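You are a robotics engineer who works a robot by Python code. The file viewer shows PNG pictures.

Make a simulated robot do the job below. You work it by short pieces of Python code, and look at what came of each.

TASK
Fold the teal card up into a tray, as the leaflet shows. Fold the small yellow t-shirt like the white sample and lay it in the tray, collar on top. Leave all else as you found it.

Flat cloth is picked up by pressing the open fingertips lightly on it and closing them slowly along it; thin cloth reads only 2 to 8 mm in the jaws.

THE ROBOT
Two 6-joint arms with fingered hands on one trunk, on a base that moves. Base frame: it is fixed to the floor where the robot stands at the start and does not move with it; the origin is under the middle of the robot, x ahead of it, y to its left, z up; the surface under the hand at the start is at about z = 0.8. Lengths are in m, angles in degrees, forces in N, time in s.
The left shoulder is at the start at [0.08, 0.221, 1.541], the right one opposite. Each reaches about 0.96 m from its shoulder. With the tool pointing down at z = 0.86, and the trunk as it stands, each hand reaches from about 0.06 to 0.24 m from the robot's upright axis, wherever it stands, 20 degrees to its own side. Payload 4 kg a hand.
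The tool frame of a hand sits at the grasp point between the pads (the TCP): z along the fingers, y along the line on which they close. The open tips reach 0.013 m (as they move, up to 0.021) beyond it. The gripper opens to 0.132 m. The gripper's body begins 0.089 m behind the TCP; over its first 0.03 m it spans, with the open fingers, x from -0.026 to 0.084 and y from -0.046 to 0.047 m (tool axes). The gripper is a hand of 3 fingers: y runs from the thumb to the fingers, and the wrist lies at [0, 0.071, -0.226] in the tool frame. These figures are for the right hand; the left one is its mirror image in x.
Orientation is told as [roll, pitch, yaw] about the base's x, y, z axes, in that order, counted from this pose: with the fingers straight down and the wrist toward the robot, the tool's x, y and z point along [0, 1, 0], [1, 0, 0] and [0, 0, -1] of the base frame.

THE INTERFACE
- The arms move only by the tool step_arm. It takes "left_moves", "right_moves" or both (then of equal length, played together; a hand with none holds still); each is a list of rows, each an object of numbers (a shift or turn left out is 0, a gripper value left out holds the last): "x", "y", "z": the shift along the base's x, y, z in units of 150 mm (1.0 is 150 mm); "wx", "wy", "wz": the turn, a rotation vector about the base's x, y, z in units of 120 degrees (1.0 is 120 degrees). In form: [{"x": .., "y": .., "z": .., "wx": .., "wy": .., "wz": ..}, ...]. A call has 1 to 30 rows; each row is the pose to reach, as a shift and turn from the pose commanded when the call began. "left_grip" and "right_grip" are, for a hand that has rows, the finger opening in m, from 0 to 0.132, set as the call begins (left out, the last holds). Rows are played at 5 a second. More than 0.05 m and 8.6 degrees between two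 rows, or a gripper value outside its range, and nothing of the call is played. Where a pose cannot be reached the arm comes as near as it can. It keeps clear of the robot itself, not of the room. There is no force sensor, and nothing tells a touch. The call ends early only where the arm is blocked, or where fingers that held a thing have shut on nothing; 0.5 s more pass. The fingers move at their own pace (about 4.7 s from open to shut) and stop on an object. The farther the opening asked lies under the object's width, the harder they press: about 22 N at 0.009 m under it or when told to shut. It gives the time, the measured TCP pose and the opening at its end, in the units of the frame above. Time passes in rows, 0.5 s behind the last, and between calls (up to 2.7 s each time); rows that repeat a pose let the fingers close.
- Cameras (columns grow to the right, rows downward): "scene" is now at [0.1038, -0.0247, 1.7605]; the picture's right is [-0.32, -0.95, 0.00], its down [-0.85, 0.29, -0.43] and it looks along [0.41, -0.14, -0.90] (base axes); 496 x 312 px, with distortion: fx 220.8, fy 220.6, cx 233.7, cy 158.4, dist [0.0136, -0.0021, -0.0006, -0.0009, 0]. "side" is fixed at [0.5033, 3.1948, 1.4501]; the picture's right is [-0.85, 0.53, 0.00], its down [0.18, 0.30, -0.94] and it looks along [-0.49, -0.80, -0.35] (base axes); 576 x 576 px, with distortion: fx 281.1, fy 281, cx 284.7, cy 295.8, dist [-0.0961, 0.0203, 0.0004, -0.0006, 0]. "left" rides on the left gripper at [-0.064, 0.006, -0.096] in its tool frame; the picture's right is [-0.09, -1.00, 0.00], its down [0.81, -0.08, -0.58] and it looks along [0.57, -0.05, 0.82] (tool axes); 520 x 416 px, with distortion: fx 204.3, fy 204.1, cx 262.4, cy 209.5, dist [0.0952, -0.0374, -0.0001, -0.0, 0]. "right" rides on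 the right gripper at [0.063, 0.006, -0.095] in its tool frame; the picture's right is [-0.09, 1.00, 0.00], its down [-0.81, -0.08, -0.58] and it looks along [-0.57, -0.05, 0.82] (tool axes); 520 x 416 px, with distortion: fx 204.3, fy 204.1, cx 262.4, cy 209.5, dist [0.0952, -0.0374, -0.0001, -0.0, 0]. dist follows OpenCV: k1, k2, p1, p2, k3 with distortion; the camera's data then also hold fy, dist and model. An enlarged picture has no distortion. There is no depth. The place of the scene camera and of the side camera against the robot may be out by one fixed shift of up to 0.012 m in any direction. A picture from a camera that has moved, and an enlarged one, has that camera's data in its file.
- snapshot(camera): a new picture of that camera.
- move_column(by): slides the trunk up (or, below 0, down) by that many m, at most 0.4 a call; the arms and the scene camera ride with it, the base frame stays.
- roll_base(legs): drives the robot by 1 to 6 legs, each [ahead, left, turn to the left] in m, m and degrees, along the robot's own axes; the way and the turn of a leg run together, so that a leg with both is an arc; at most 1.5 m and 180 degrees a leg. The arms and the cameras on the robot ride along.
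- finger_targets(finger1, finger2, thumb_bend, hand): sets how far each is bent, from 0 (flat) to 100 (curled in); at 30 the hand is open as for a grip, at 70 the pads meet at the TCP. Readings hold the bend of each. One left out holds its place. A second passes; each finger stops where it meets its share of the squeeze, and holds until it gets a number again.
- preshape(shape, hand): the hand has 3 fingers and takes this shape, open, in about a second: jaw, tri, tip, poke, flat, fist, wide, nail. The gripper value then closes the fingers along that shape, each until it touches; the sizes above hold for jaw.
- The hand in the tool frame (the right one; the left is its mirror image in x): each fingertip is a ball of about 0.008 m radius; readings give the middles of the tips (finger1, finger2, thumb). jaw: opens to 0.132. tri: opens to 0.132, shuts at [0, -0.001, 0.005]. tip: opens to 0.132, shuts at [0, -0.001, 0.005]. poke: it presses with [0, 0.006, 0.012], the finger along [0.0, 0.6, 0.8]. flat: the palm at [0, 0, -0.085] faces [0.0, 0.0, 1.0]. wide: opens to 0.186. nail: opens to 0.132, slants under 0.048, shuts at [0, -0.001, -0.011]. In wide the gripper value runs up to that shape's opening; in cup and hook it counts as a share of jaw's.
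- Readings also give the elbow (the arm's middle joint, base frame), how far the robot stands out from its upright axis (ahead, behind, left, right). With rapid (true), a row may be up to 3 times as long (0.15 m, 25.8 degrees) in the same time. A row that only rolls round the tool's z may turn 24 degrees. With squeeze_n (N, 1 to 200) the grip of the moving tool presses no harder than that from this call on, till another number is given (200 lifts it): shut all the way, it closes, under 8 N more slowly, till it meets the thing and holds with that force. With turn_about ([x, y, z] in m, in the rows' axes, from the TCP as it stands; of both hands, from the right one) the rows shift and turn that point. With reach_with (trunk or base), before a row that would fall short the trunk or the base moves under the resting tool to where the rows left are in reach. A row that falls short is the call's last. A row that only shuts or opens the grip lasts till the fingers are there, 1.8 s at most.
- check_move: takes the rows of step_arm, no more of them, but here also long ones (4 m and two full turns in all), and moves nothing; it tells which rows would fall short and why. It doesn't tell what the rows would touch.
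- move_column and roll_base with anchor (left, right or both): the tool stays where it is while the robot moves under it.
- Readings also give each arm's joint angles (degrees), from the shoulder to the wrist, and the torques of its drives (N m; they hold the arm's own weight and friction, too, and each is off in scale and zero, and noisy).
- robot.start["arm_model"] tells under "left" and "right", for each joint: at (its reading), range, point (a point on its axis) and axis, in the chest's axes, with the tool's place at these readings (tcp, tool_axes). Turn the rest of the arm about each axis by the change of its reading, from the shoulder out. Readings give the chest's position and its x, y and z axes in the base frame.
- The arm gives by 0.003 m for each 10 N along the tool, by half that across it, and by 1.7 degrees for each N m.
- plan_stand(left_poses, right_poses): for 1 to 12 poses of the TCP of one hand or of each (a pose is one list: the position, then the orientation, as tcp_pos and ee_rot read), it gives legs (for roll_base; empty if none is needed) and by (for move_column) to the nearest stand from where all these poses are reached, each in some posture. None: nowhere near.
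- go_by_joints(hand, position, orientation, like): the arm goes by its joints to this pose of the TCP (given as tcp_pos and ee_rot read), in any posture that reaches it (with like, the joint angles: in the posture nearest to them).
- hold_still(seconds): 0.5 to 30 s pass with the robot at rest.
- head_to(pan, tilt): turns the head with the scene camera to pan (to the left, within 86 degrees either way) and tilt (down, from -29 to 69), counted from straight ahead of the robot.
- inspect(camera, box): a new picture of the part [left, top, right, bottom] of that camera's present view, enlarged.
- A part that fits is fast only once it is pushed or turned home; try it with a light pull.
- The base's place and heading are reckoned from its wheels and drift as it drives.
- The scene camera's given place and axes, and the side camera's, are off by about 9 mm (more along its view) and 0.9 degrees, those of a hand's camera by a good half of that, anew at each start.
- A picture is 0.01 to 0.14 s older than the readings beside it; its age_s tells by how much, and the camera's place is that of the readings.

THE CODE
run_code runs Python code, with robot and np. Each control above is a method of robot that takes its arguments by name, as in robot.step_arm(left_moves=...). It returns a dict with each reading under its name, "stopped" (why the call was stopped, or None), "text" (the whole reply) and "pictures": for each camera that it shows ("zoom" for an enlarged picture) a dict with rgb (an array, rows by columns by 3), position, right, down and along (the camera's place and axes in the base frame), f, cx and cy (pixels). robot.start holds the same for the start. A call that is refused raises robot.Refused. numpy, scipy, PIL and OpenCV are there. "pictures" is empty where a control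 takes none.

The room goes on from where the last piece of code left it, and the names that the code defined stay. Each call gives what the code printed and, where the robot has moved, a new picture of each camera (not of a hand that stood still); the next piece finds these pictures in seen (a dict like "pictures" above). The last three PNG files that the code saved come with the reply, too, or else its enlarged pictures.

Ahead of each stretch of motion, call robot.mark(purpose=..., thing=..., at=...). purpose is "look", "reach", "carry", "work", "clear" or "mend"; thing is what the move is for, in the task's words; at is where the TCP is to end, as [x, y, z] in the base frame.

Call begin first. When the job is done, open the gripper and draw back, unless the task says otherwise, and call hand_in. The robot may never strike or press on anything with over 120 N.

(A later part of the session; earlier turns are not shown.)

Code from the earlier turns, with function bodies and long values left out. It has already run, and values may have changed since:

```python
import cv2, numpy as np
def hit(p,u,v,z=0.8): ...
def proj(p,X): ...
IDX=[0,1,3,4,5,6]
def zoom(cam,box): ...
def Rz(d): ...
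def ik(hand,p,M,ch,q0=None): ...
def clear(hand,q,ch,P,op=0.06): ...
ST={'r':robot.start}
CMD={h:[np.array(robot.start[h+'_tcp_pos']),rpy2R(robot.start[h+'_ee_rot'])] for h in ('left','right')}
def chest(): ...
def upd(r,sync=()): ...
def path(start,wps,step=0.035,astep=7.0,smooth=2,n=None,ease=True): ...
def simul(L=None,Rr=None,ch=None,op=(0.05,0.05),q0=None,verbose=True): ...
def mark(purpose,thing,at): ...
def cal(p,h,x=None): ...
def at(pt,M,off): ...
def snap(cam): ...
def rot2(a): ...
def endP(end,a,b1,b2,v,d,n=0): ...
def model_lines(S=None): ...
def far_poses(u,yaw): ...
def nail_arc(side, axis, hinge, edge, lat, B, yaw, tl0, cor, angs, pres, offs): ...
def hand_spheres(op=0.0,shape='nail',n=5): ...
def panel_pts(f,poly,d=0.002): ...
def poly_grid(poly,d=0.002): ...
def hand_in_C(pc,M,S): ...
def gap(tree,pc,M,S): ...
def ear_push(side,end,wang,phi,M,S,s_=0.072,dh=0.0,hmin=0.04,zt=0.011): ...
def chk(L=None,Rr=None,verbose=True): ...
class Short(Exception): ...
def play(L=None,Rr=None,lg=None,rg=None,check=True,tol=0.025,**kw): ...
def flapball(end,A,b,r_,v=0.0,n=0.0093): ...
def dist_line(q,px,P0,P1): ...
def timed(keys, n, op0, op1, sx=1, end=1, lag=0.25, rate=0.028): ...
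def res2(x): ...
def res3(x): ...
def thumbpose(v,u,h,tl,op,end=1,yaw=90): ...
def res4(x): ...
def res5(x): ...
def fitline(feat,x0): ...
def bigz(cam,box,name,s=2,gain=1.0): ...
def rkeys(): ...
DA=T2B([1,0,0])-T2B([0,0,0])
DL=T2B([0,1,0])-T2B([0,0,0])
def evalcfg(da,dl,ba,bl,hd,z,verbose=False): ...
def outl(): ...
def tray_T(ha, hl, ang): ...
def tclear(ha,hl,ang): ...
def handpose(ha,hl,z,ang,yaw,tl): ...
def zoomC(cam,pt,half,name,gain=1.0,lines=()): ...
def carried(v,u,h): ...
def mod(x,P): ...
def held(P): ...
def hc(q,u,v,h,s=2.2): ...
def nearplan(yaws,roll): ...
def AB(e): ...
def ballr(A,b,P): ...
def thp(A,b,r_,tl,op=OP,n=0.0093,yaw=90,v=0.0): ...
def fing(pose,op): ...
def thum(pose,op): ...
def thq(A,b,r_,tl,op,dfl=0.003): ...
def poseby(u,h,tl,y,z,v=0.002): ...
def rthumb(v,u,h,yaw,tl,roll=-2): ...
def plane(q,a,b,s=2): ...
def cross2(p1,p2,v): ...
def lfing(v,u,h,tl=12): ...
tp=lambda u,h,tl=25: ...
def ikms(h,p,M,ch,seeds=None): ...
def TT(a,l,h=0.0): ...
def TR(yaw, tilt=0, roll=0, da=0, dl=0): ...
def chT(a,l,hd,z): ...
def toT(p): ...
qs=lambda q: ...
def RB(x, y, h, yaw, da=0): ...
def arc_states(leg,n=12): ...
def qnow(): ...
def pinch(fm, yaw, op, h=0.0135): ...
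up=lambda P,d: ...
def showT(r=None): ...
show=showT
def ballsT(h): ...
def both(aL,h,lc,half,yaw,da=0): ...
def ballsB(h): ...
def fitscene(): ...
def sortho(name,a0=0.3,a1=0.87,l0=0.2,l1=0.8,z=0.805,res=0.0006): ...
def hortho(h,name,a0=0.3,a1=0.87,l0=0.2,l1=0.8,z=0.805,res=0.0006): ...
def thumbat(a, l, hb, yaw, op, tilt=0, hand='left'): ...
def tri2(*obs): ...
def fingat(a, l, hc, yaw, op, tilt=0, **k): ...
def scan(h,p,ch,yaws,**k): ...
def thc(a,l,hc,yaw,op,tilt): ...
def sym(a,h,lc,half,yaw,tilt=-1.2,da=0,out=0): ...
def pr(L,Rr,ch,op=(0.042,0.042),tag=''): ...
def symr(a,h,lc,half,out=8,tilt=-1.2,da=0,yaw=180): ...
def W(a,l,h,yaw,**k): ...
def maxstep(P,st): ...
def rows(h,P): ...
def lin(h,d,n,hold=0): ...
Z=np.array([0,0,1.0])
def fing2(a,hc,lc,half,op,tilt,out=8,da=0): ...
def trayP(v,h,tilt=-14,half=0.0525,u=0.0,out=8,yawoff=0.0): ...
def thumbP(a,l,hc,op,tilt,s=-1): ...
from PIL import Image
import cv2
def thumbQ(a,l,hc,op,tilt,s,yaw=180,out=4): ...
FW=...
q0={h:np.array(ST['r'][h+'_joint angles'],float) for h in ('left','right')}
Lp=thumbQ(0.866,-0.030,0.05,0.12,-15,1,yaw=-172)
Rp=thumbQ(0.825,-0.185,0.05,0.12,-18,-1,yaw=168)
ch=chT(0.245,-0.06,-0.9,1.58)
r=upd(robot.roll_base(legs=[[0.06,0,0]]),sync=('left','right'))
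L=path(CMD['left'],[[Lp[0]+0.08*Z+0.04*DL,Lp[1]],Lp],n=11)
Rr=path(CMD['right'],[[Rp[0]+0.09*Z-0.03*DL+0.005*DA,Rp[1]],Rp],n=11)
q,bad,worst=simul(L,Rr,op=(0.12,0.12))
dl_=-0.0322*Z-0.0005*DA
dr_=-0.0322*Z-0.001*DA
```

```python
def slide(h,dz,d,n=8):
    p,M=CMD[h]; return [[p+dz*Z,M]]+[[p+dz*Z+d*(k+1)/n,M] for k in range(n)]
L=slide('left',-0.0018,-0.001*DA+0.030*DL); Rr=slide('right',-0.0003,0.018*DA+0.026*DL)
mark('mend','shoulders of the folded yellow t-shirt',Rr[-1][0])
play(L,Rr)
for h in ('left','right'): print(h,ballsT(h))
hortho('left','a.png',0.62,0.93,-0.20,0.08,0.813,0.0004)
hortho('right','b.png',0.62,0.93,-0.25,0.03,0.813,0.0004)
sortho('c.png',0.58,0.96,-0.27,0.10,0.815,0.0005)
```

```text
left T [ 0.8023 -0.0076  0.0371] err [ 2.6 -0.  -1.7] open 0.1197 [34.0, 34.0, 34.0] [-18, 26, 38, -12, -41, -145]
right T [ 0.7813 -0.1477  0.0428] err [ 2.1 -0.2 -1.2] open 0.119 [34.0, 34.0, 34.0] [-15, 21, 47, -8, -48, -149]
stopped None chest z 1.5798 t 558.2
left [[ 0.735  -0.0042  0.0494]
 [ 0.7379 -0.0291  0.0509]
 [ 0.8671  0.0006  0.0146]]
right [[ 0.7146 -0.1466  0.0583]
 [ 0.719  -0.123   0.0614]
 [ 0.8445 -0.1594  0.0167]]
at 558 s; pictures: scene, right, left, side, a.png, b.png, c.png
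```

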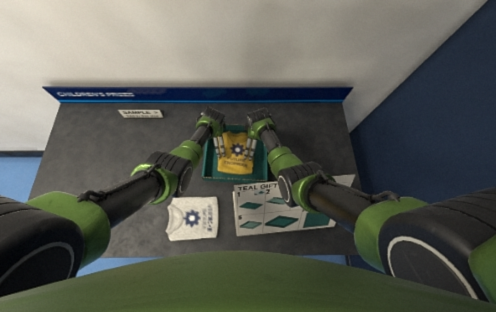

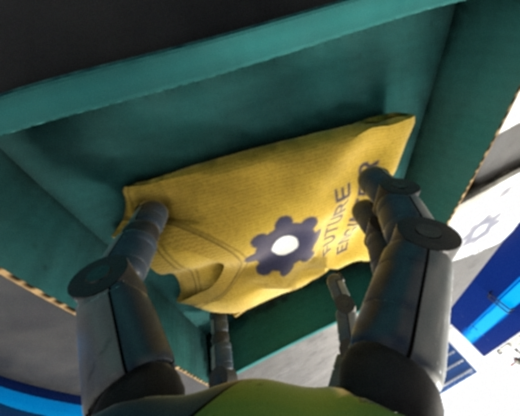

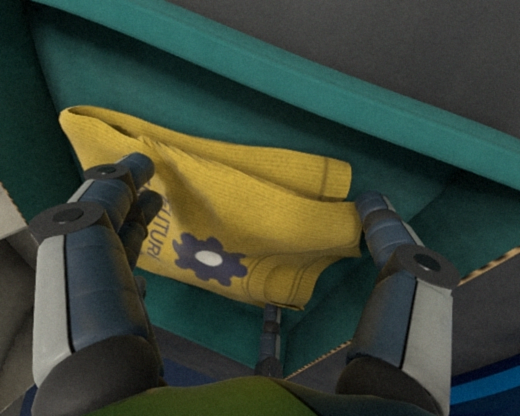

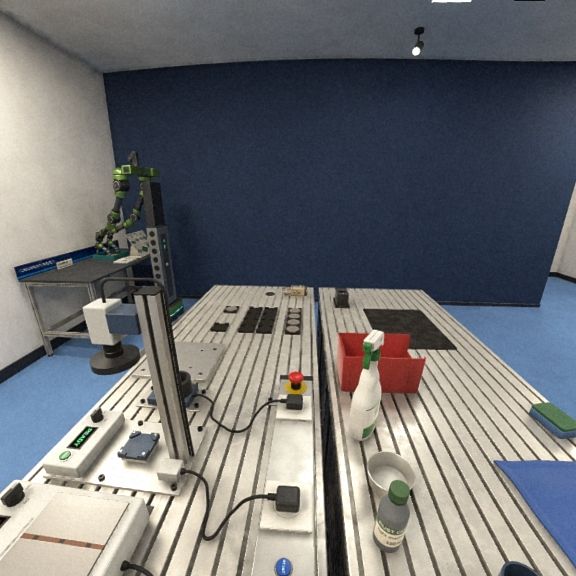

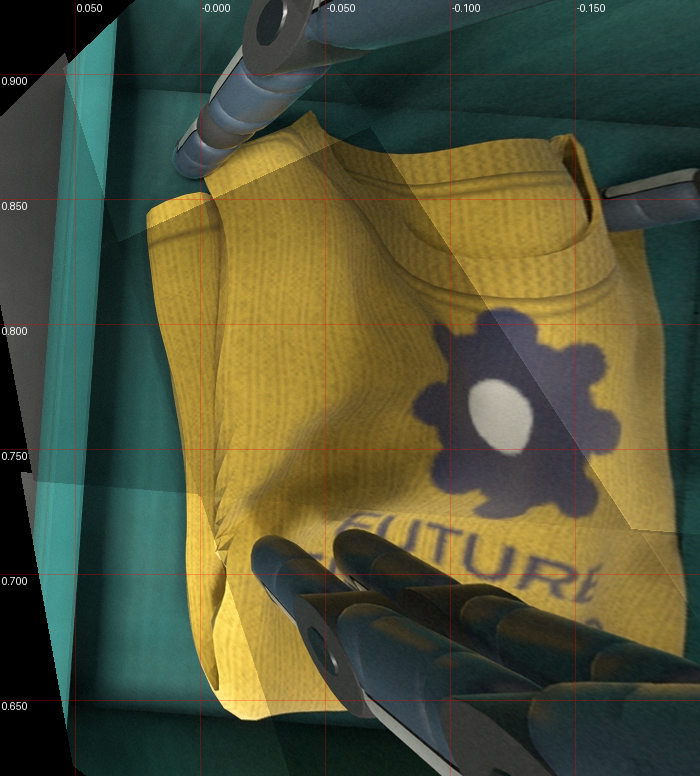

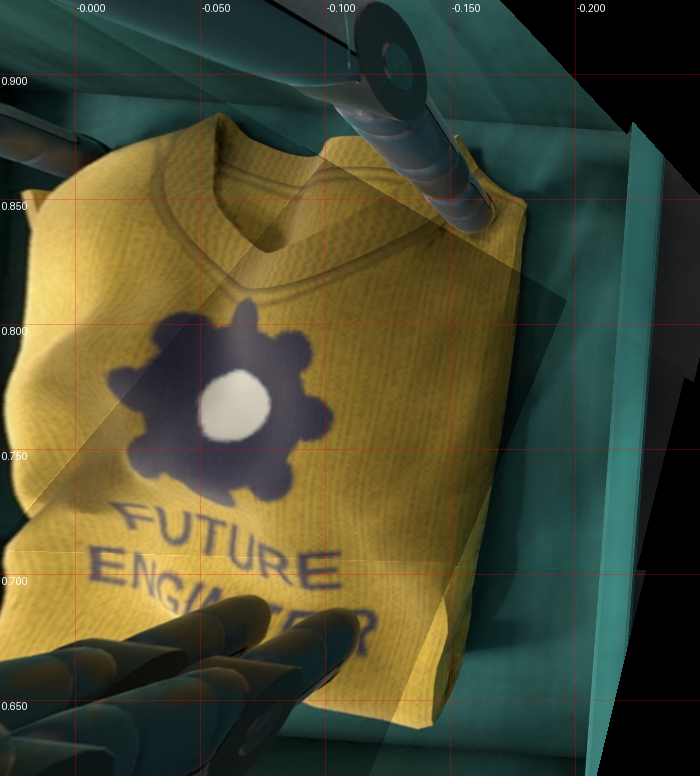

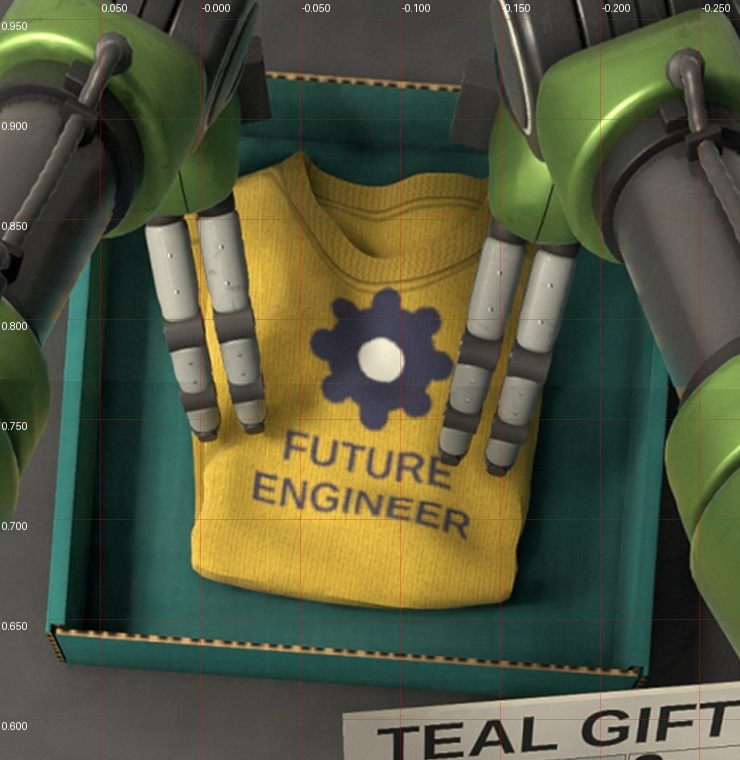

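```python
off=np.array([0.0026,0,-0.0015])
def tq(a,l,h,out=-2): return thumbQ(a-off[0],l,h-off[2],0.12,-15,1,yaw=-176,out=out)
wl=[tq(0.868,0.016,0.0155,1),tq(0.864,0.031,0.016),tq(0.845,0.0335,0.015),tq(0.826,0.032,0.0118)]
L1=path(CMD['left'],wl,step=0.012,smooth=1)
L2=path(L1[-1],[tq(0.826,0.002,0.0118)],n=8)
qq=np.array(ST['r']['left_joint angles'],float)
for P in L1+L2[::3]:
    qq,ok=ik('left',*P,chest(),qq); print(ok,clear('left',qq,chest(),FW,0.12),end='; ')
Rr=[[CMD['right'][0]-0.0012*Z,CMD['right'][1]]]
simul(L1+L2,Rr,op=(0.12,0.12))
mark('mend','lower half of the folded yellow t-shirt',L2[-1][0])
play(L1+L2,Rr)
for h in ('left','right'): print(h,ballsT(h))
hortho('left','a.png',0.62,0.93,-0.20,0.08,0.813,0.0004)
bigz('left',[200,90,420,290],'b.png',s=1.3,gain=1.6)
hortho('right','c.png',0.62,0.93,-0.25,0.03,0.813,0.0004)
```

```text
True (0.017, 't'); True (0.017, 't'); True (0.011, 't2'); True (0.004, 't2'); True (0.003, 't2'); True (0.003, 't2'); True (0.004, 't2'); True (0.006, 't2'); True (0.008, 't2'); True (0.02, 't'); True (0.032, 't'); n 16 bad [] {'l-leaf': (0.108, 'fore', 15), 'l-board': (0.173, 't', 1), 'r-leaf': (0.055, 'elb', 0), 'r-board': (0.194, 't', 0), 'arms': (0.062, 'wrist/wrist', 15)} maxjump {'left': 4, 'right': 1} end q {'left': array([ -22.,   18.,   50.,  -17.,  -47., -144.]), 'right': array([ -15.,   21.,   46.,   -8.,  -47., -149.])}
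left T [ 0.7604 -0.0032  0.0342] err [ 2.3  0.2 -1.1] open 0.1197 [34.0, 34.0, 34.0] [-22, 18, 50, -17, -47, -144]
right T [ 0.7814 -0.1477  0.0415] err [ 2.3 -0.2 -1.3] open 0.12 [34.0, 34.0, 34.0] [-15, 21, 46, -8, -47, -149]
stopped None chest z 1.5798 t 561.9
left [[ 0.6935  0.0037  0.0471]
 [ 0.6946 -0.0214  0.0461]
 [ 0.8257  0.0027  0.0123]]
right [[ 0.7147 -0.1466  0.0569]
 [ 0.7191 -0.123   0.06  ]
 [ 0.8447 -0.1594  0.0155]]
at 562 s; pictures: scene, left, side, a.png, b.png, c.png
```

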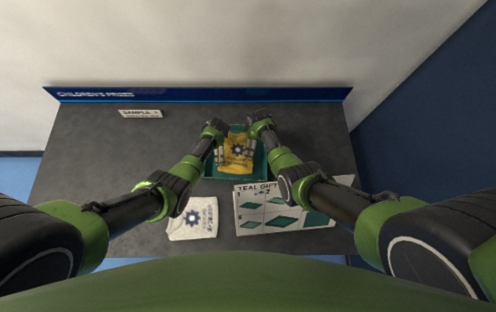

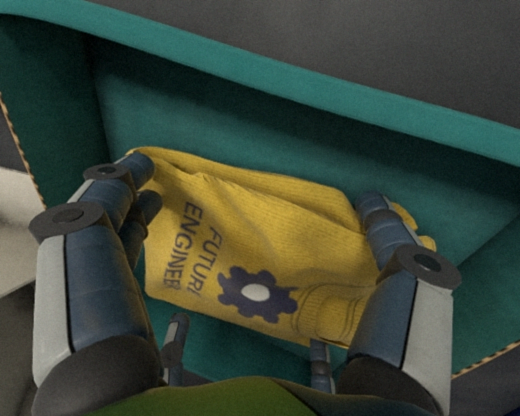

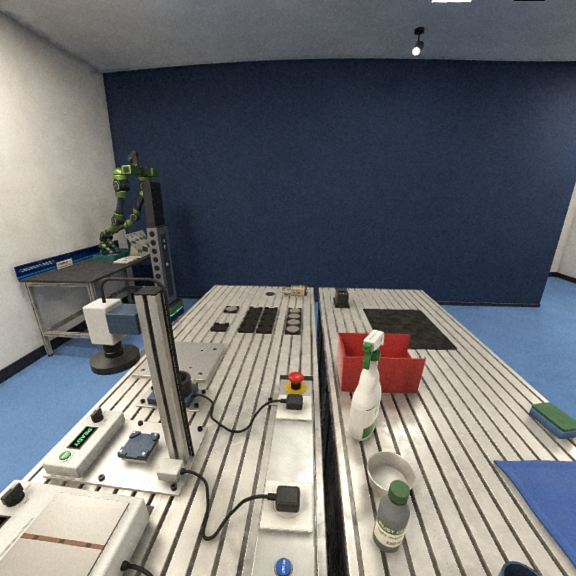

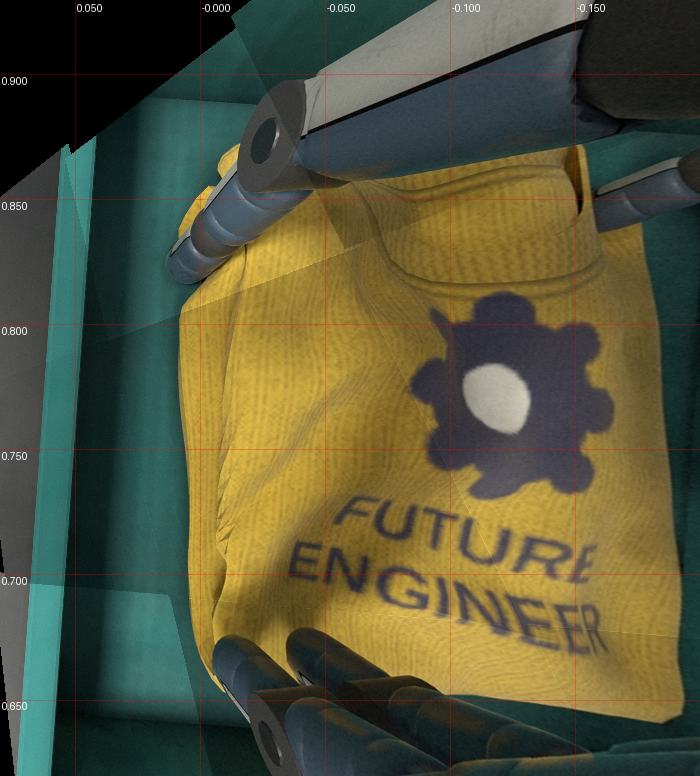

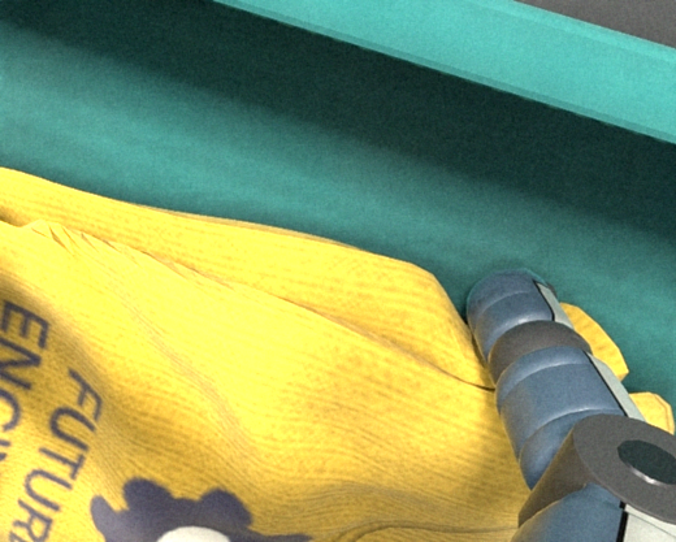

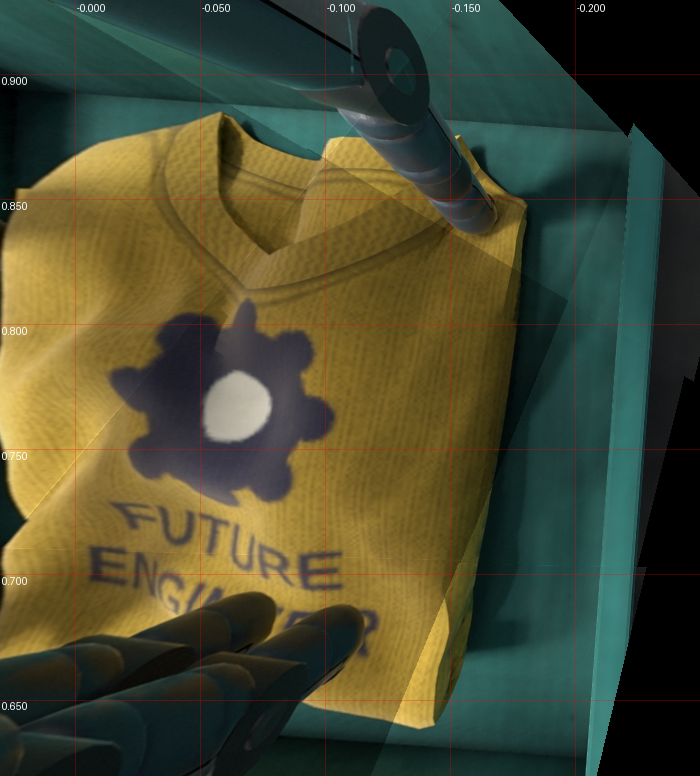

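```python
wl=[[CMD['left'][0]+0.008*Z+0.008*DL,CMD['left'][1]],[CMD['left'][0]+0.06*Z+0.014*DL,CMD['left'][1]],W(0.76,0.07,0.19,-170,tilt=-10),W(0.73,0.16,0.26,-155,tilt=-4)]
wr=[[CMD['right'][0]+0.06*Z-0.004*DA,CMD['right'][1]],W(0.77,-0.20,0.20,162,tilt=-14,dl=-3),W(0.76,-0.31,0.28,148,tilt=-6)]
L=path(CMD['left'],wl,n=13,smooth=1); Rr=path(CMD['right'],wr,n=13)
print(maxstep(L,CMD['left']),maxstep(Rr,CMD['right']))
q,bad,worst=simul(L,Rr,op=(0.12,0.12))
assert not bad and worst['r-leaf'][0]>0.03
mark('clear','folded yellow t-shirt',Rr[-1][0])
play(L,Rr)
sc=cal(snap('scene'),'scene'); lc=cal(snap('left'),'left'); rc=cal(snap('right'),'right')
def zb(cam,pic):
    uv=proj(pic,np.array([TT(a,l,0.02) for a in (0.63,0.90) for l in (-0.22,0.05)]))
    return cal(zoom(cam,[float(uv[:,0].min()),float(uv[:,1].min()),float(uv[:,0].max()),float(uv[:,1].max())]),cam)
ZL=zb('left',lc); ZR=zb('right',rc); ZS=zb('scene',sc)
for nm,zz,g in (('a.png',ZL,1.5),('b.png',ZR,1.2),('c.png',ZS,1.1)):
    im=np.clip(zz['rgb'].astype(float)*g,0,255).astype(np.uint8)
    Image.fromarray(im).resize((im.shape[1]*2,im.shape[0]*2),Image.LANCZOS).save(nm)
```

```text
(np.float64(0.026610642577969364), np.float64(3.2462893558896746)) (np.float64(0.0279512557721466), np.float64(3.089737352616361))
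n 13 bad [] {'l-leaf': (0.113, 'fore', 0), 'l-board': (0.215, 't', 0), 'r-leaf': (0.054, 'elb', 0), 'r-board': (0.195, 't', 0), 'arms': (0.07, 'wrist/wrist', 0)} maxjump {'left': 6, 'right': 7} end q {'left': array([  -4.,   -3.,  113.,  -17.,  -79., -152.]), 'right': array([   0.,    5.,  109.,  -17.,  -84., -152.])}
left T [0.7325 0.1597 0.259 ] err [ 2.5 -0.3 -1. ] open 0.1197 [34.0, 34.0, 34.0] [-4, -3, 114, -17, -79, -152]
right T [ 0.7622 -0.3096  0.2785] err [ 2.2  0.4 -1.5] open 0.1197 [34.0, 34.0, 34.0] [0, 5, 109, -17, -84, -152]
stopped None chest z 1.5798 t 565.1
at 565 s; pictures: scene, right, left, side, a.png, b.png, c.png
```

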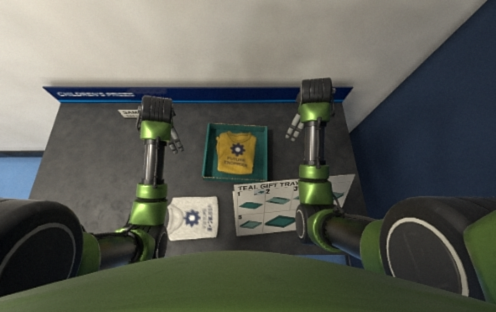

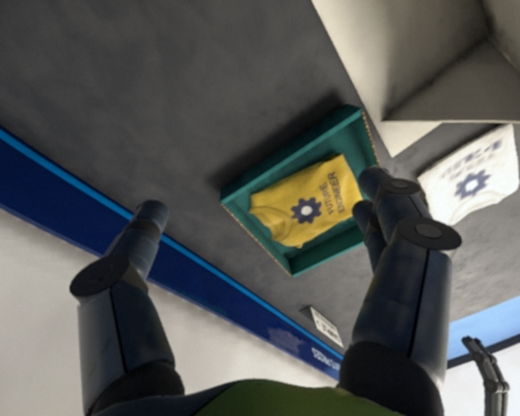

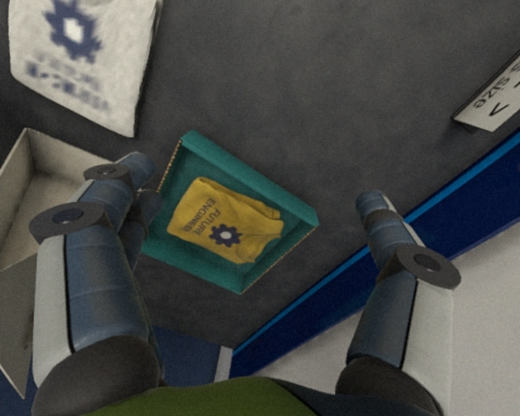

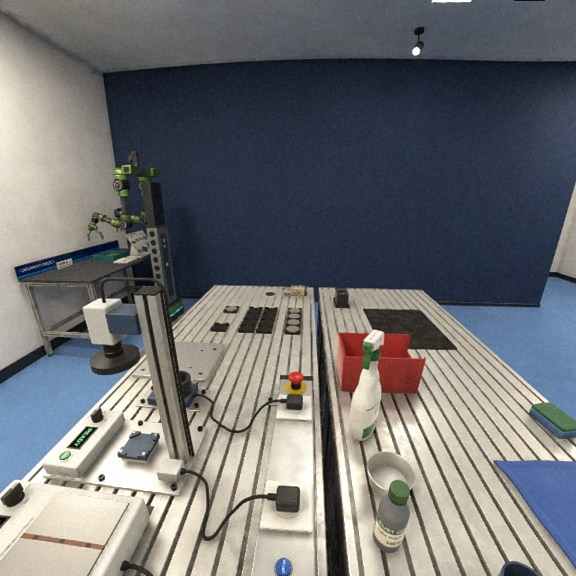

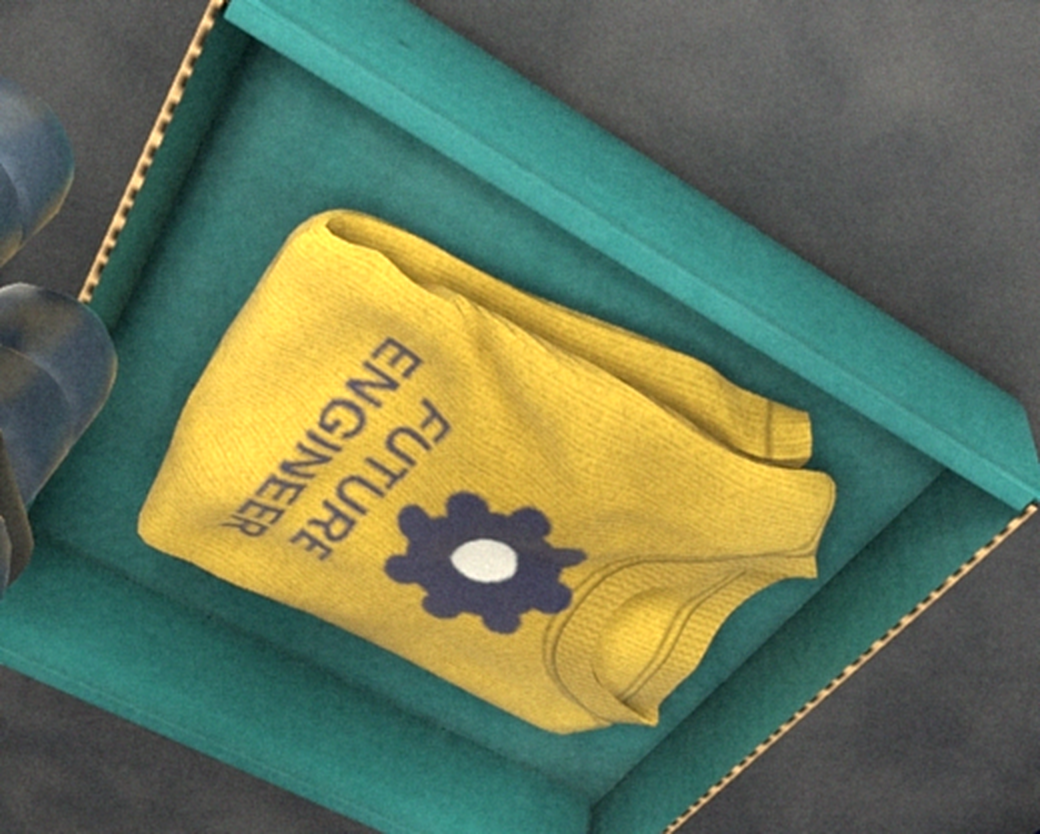

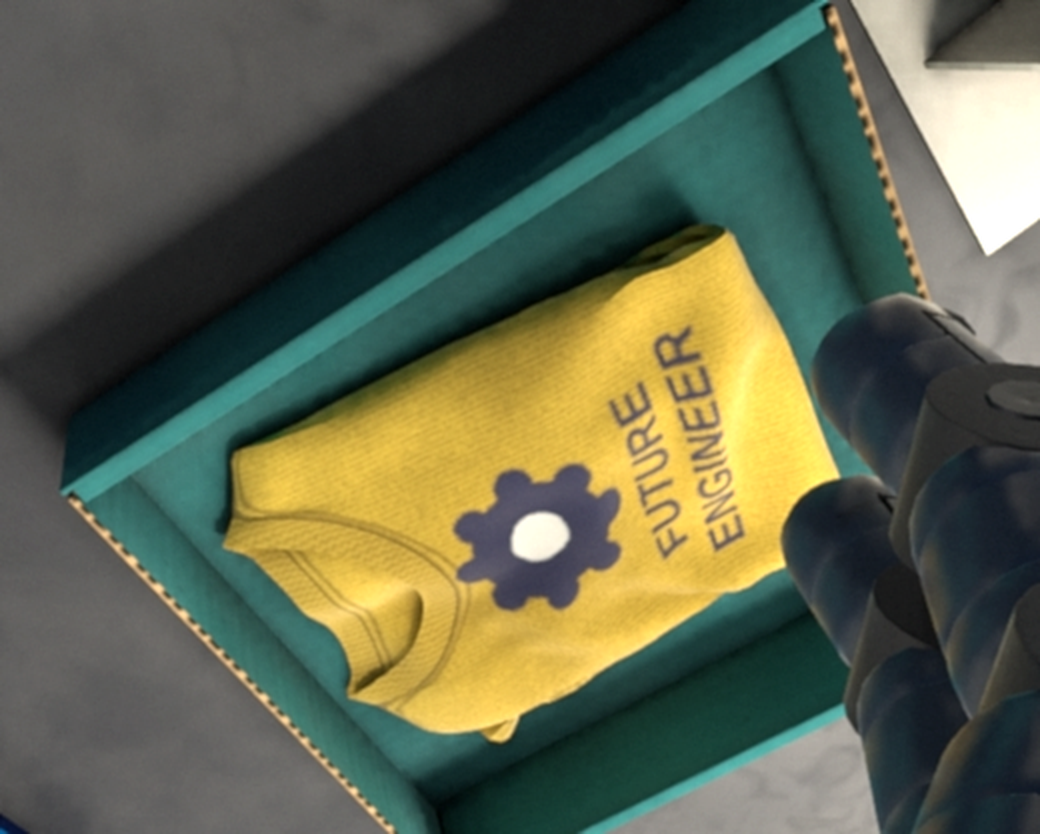

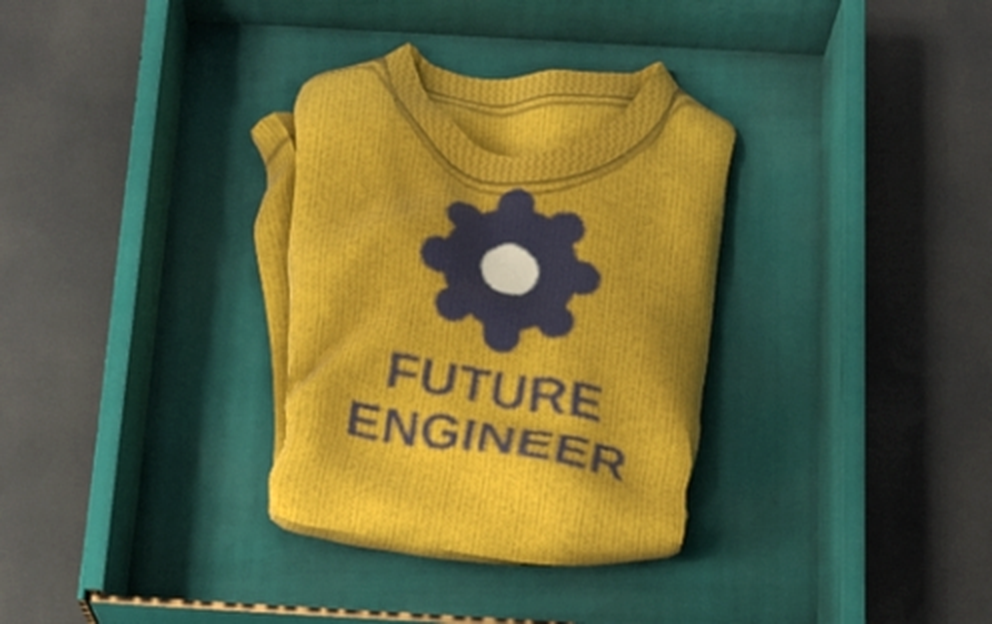

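```python
F={'collar L':((817,576),(350,695),(408,43)),'collar R':((657,724),(222,547),(660,61)),'shoulder L':((833,480),(445,731),(301,88)),'shoulder R':((553,733),(235,452),(736,129)),
 'hem L':((809,412),(503,742),(251,131)),'gear':((484,561),(541,536),(510,268)),'fold L':((330,211),None,(271,516)),'fold R':((139,535),(724,228),(680,552)),'neck low':((558,618),(462,598),(512,188))}
PT={}
for k,(a,b,c) in F.items():
    obs=[(z,p[0]/2,p[1]/2) for z,p in ((ZL,a),(ZR,b),(ZS,c)) if p]
    PT[k],res=tri2(*obs); print(k,PT[k],res)
pts=np.array([PT[k][:2] for k in ('collar L','collar R','shoulder L','shoulder R','hem L','fold L','fold R')]+[toT(hit(ZS,550/2,565/2,0.812))[:2]],np.float32)
print(cv2.minAreaRect(pts*1000))
sortho('a.png',0.34,0.96,-0.28,0.28,0.815,0.0006)
p=proj(snap('side'),TT(0.70,-0.05,0.04))[0]; bigz('side',[p[0]-24,p[1]-24,p[0]+24,p[1]+24],'c.png',s=1.6)
bigz('scene',[110,80,370,260],'b.png',s=1.0,gain=1.1)
```

```text
collar L [ 0.8885 -0.0517  0.0069] [0.0002, 0.0007, 0.0007]
collar R [ 0.8772 -0.1571  0.0107] [0.0006, 0.0005, 0.0003]
shoulder L [ 0.8659 -0.0066  0.0114] [0.0001, 0.0001, 0.0001]
shoulder R [ 0.8443 -0.1878  0.0107] [0.002, 0.0014, 0.0011]
hem L [0.8448 0.0144 0.0141] [0.0032, 0.0033, 0.0007]
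gear [ 0.7719 -0.0913  0.0338] [0.0003, 0.0007, 0.001]
fold L [0.6742 0.0033 0.0214] [0.0008, 0.0008]
fold R [ 0.6581 -0.1554  0.0272] [0.0017, 0.0007, 0.0022]
neck low [ 0.8062 -0.0934  0.0415] [0.002, 0.0034, 0.0019]
((775.9105224609375, -75.59902954101562), (199.68618774414062, 226.00465393066406), 80.81316375732422)
at 565 s; pictures: a.png, c.png, b.png
```

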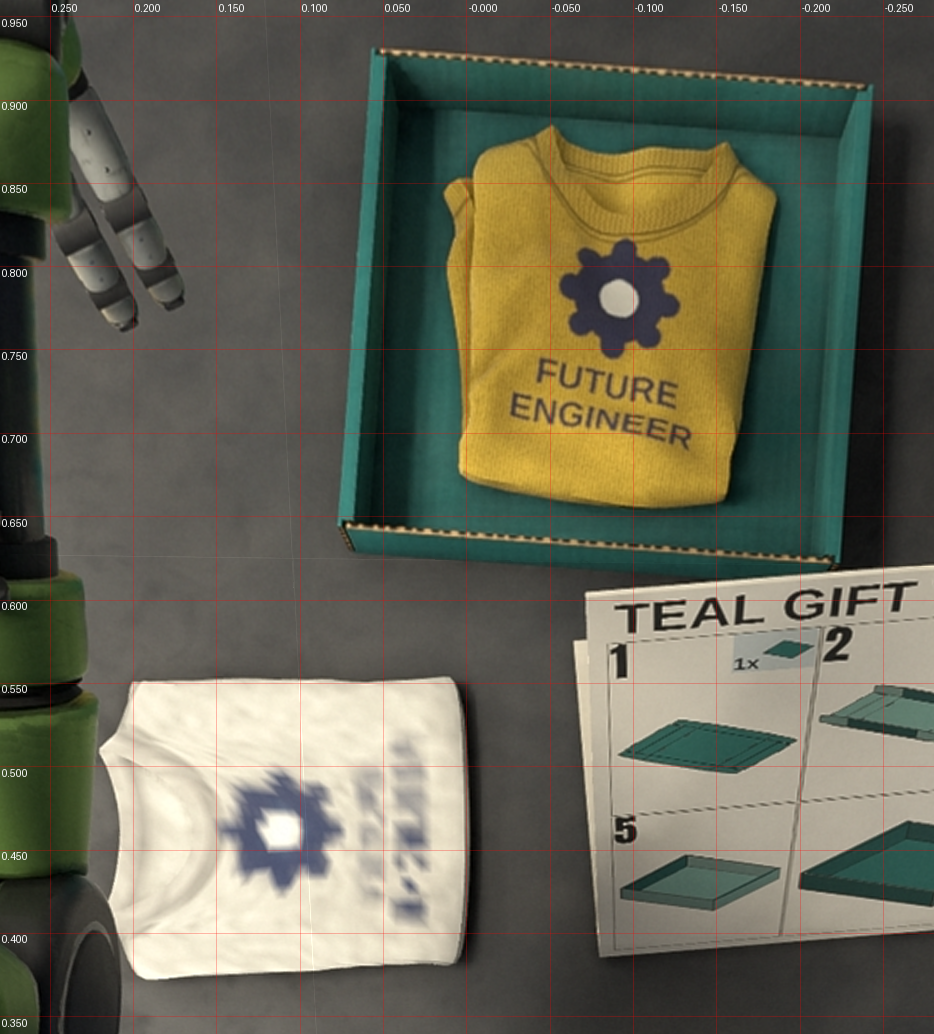

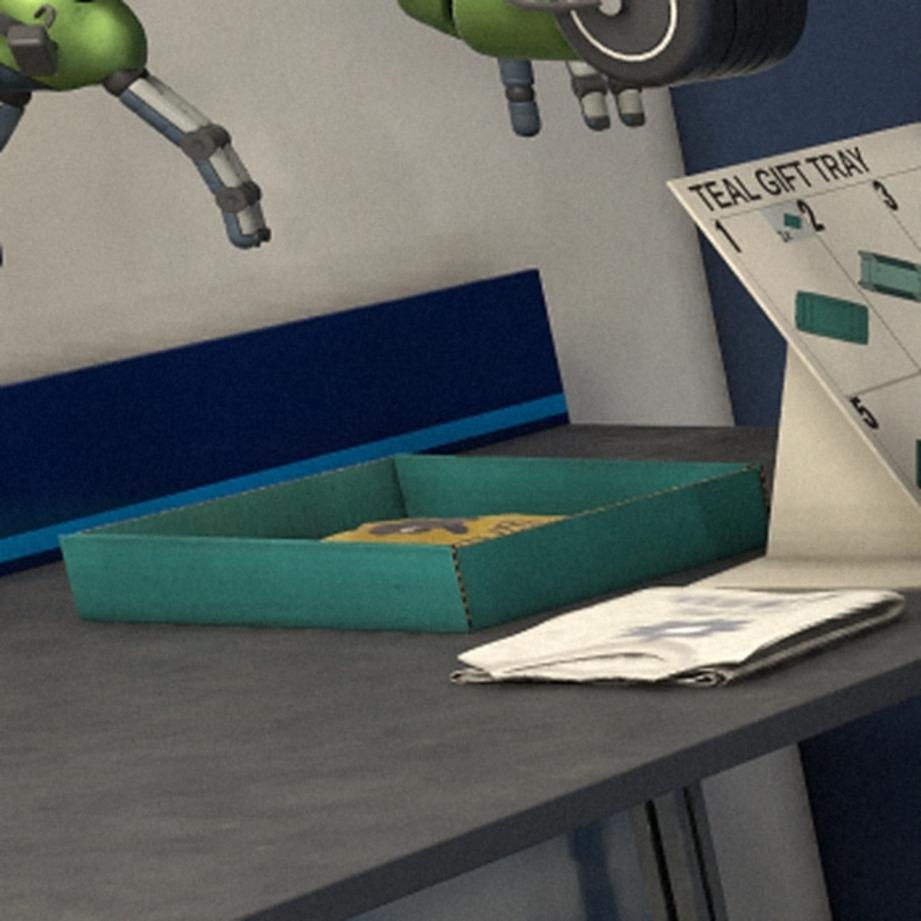

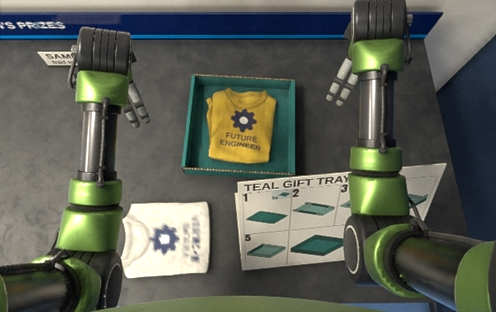

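Request:
hand_in()

```text
Handed in.
```

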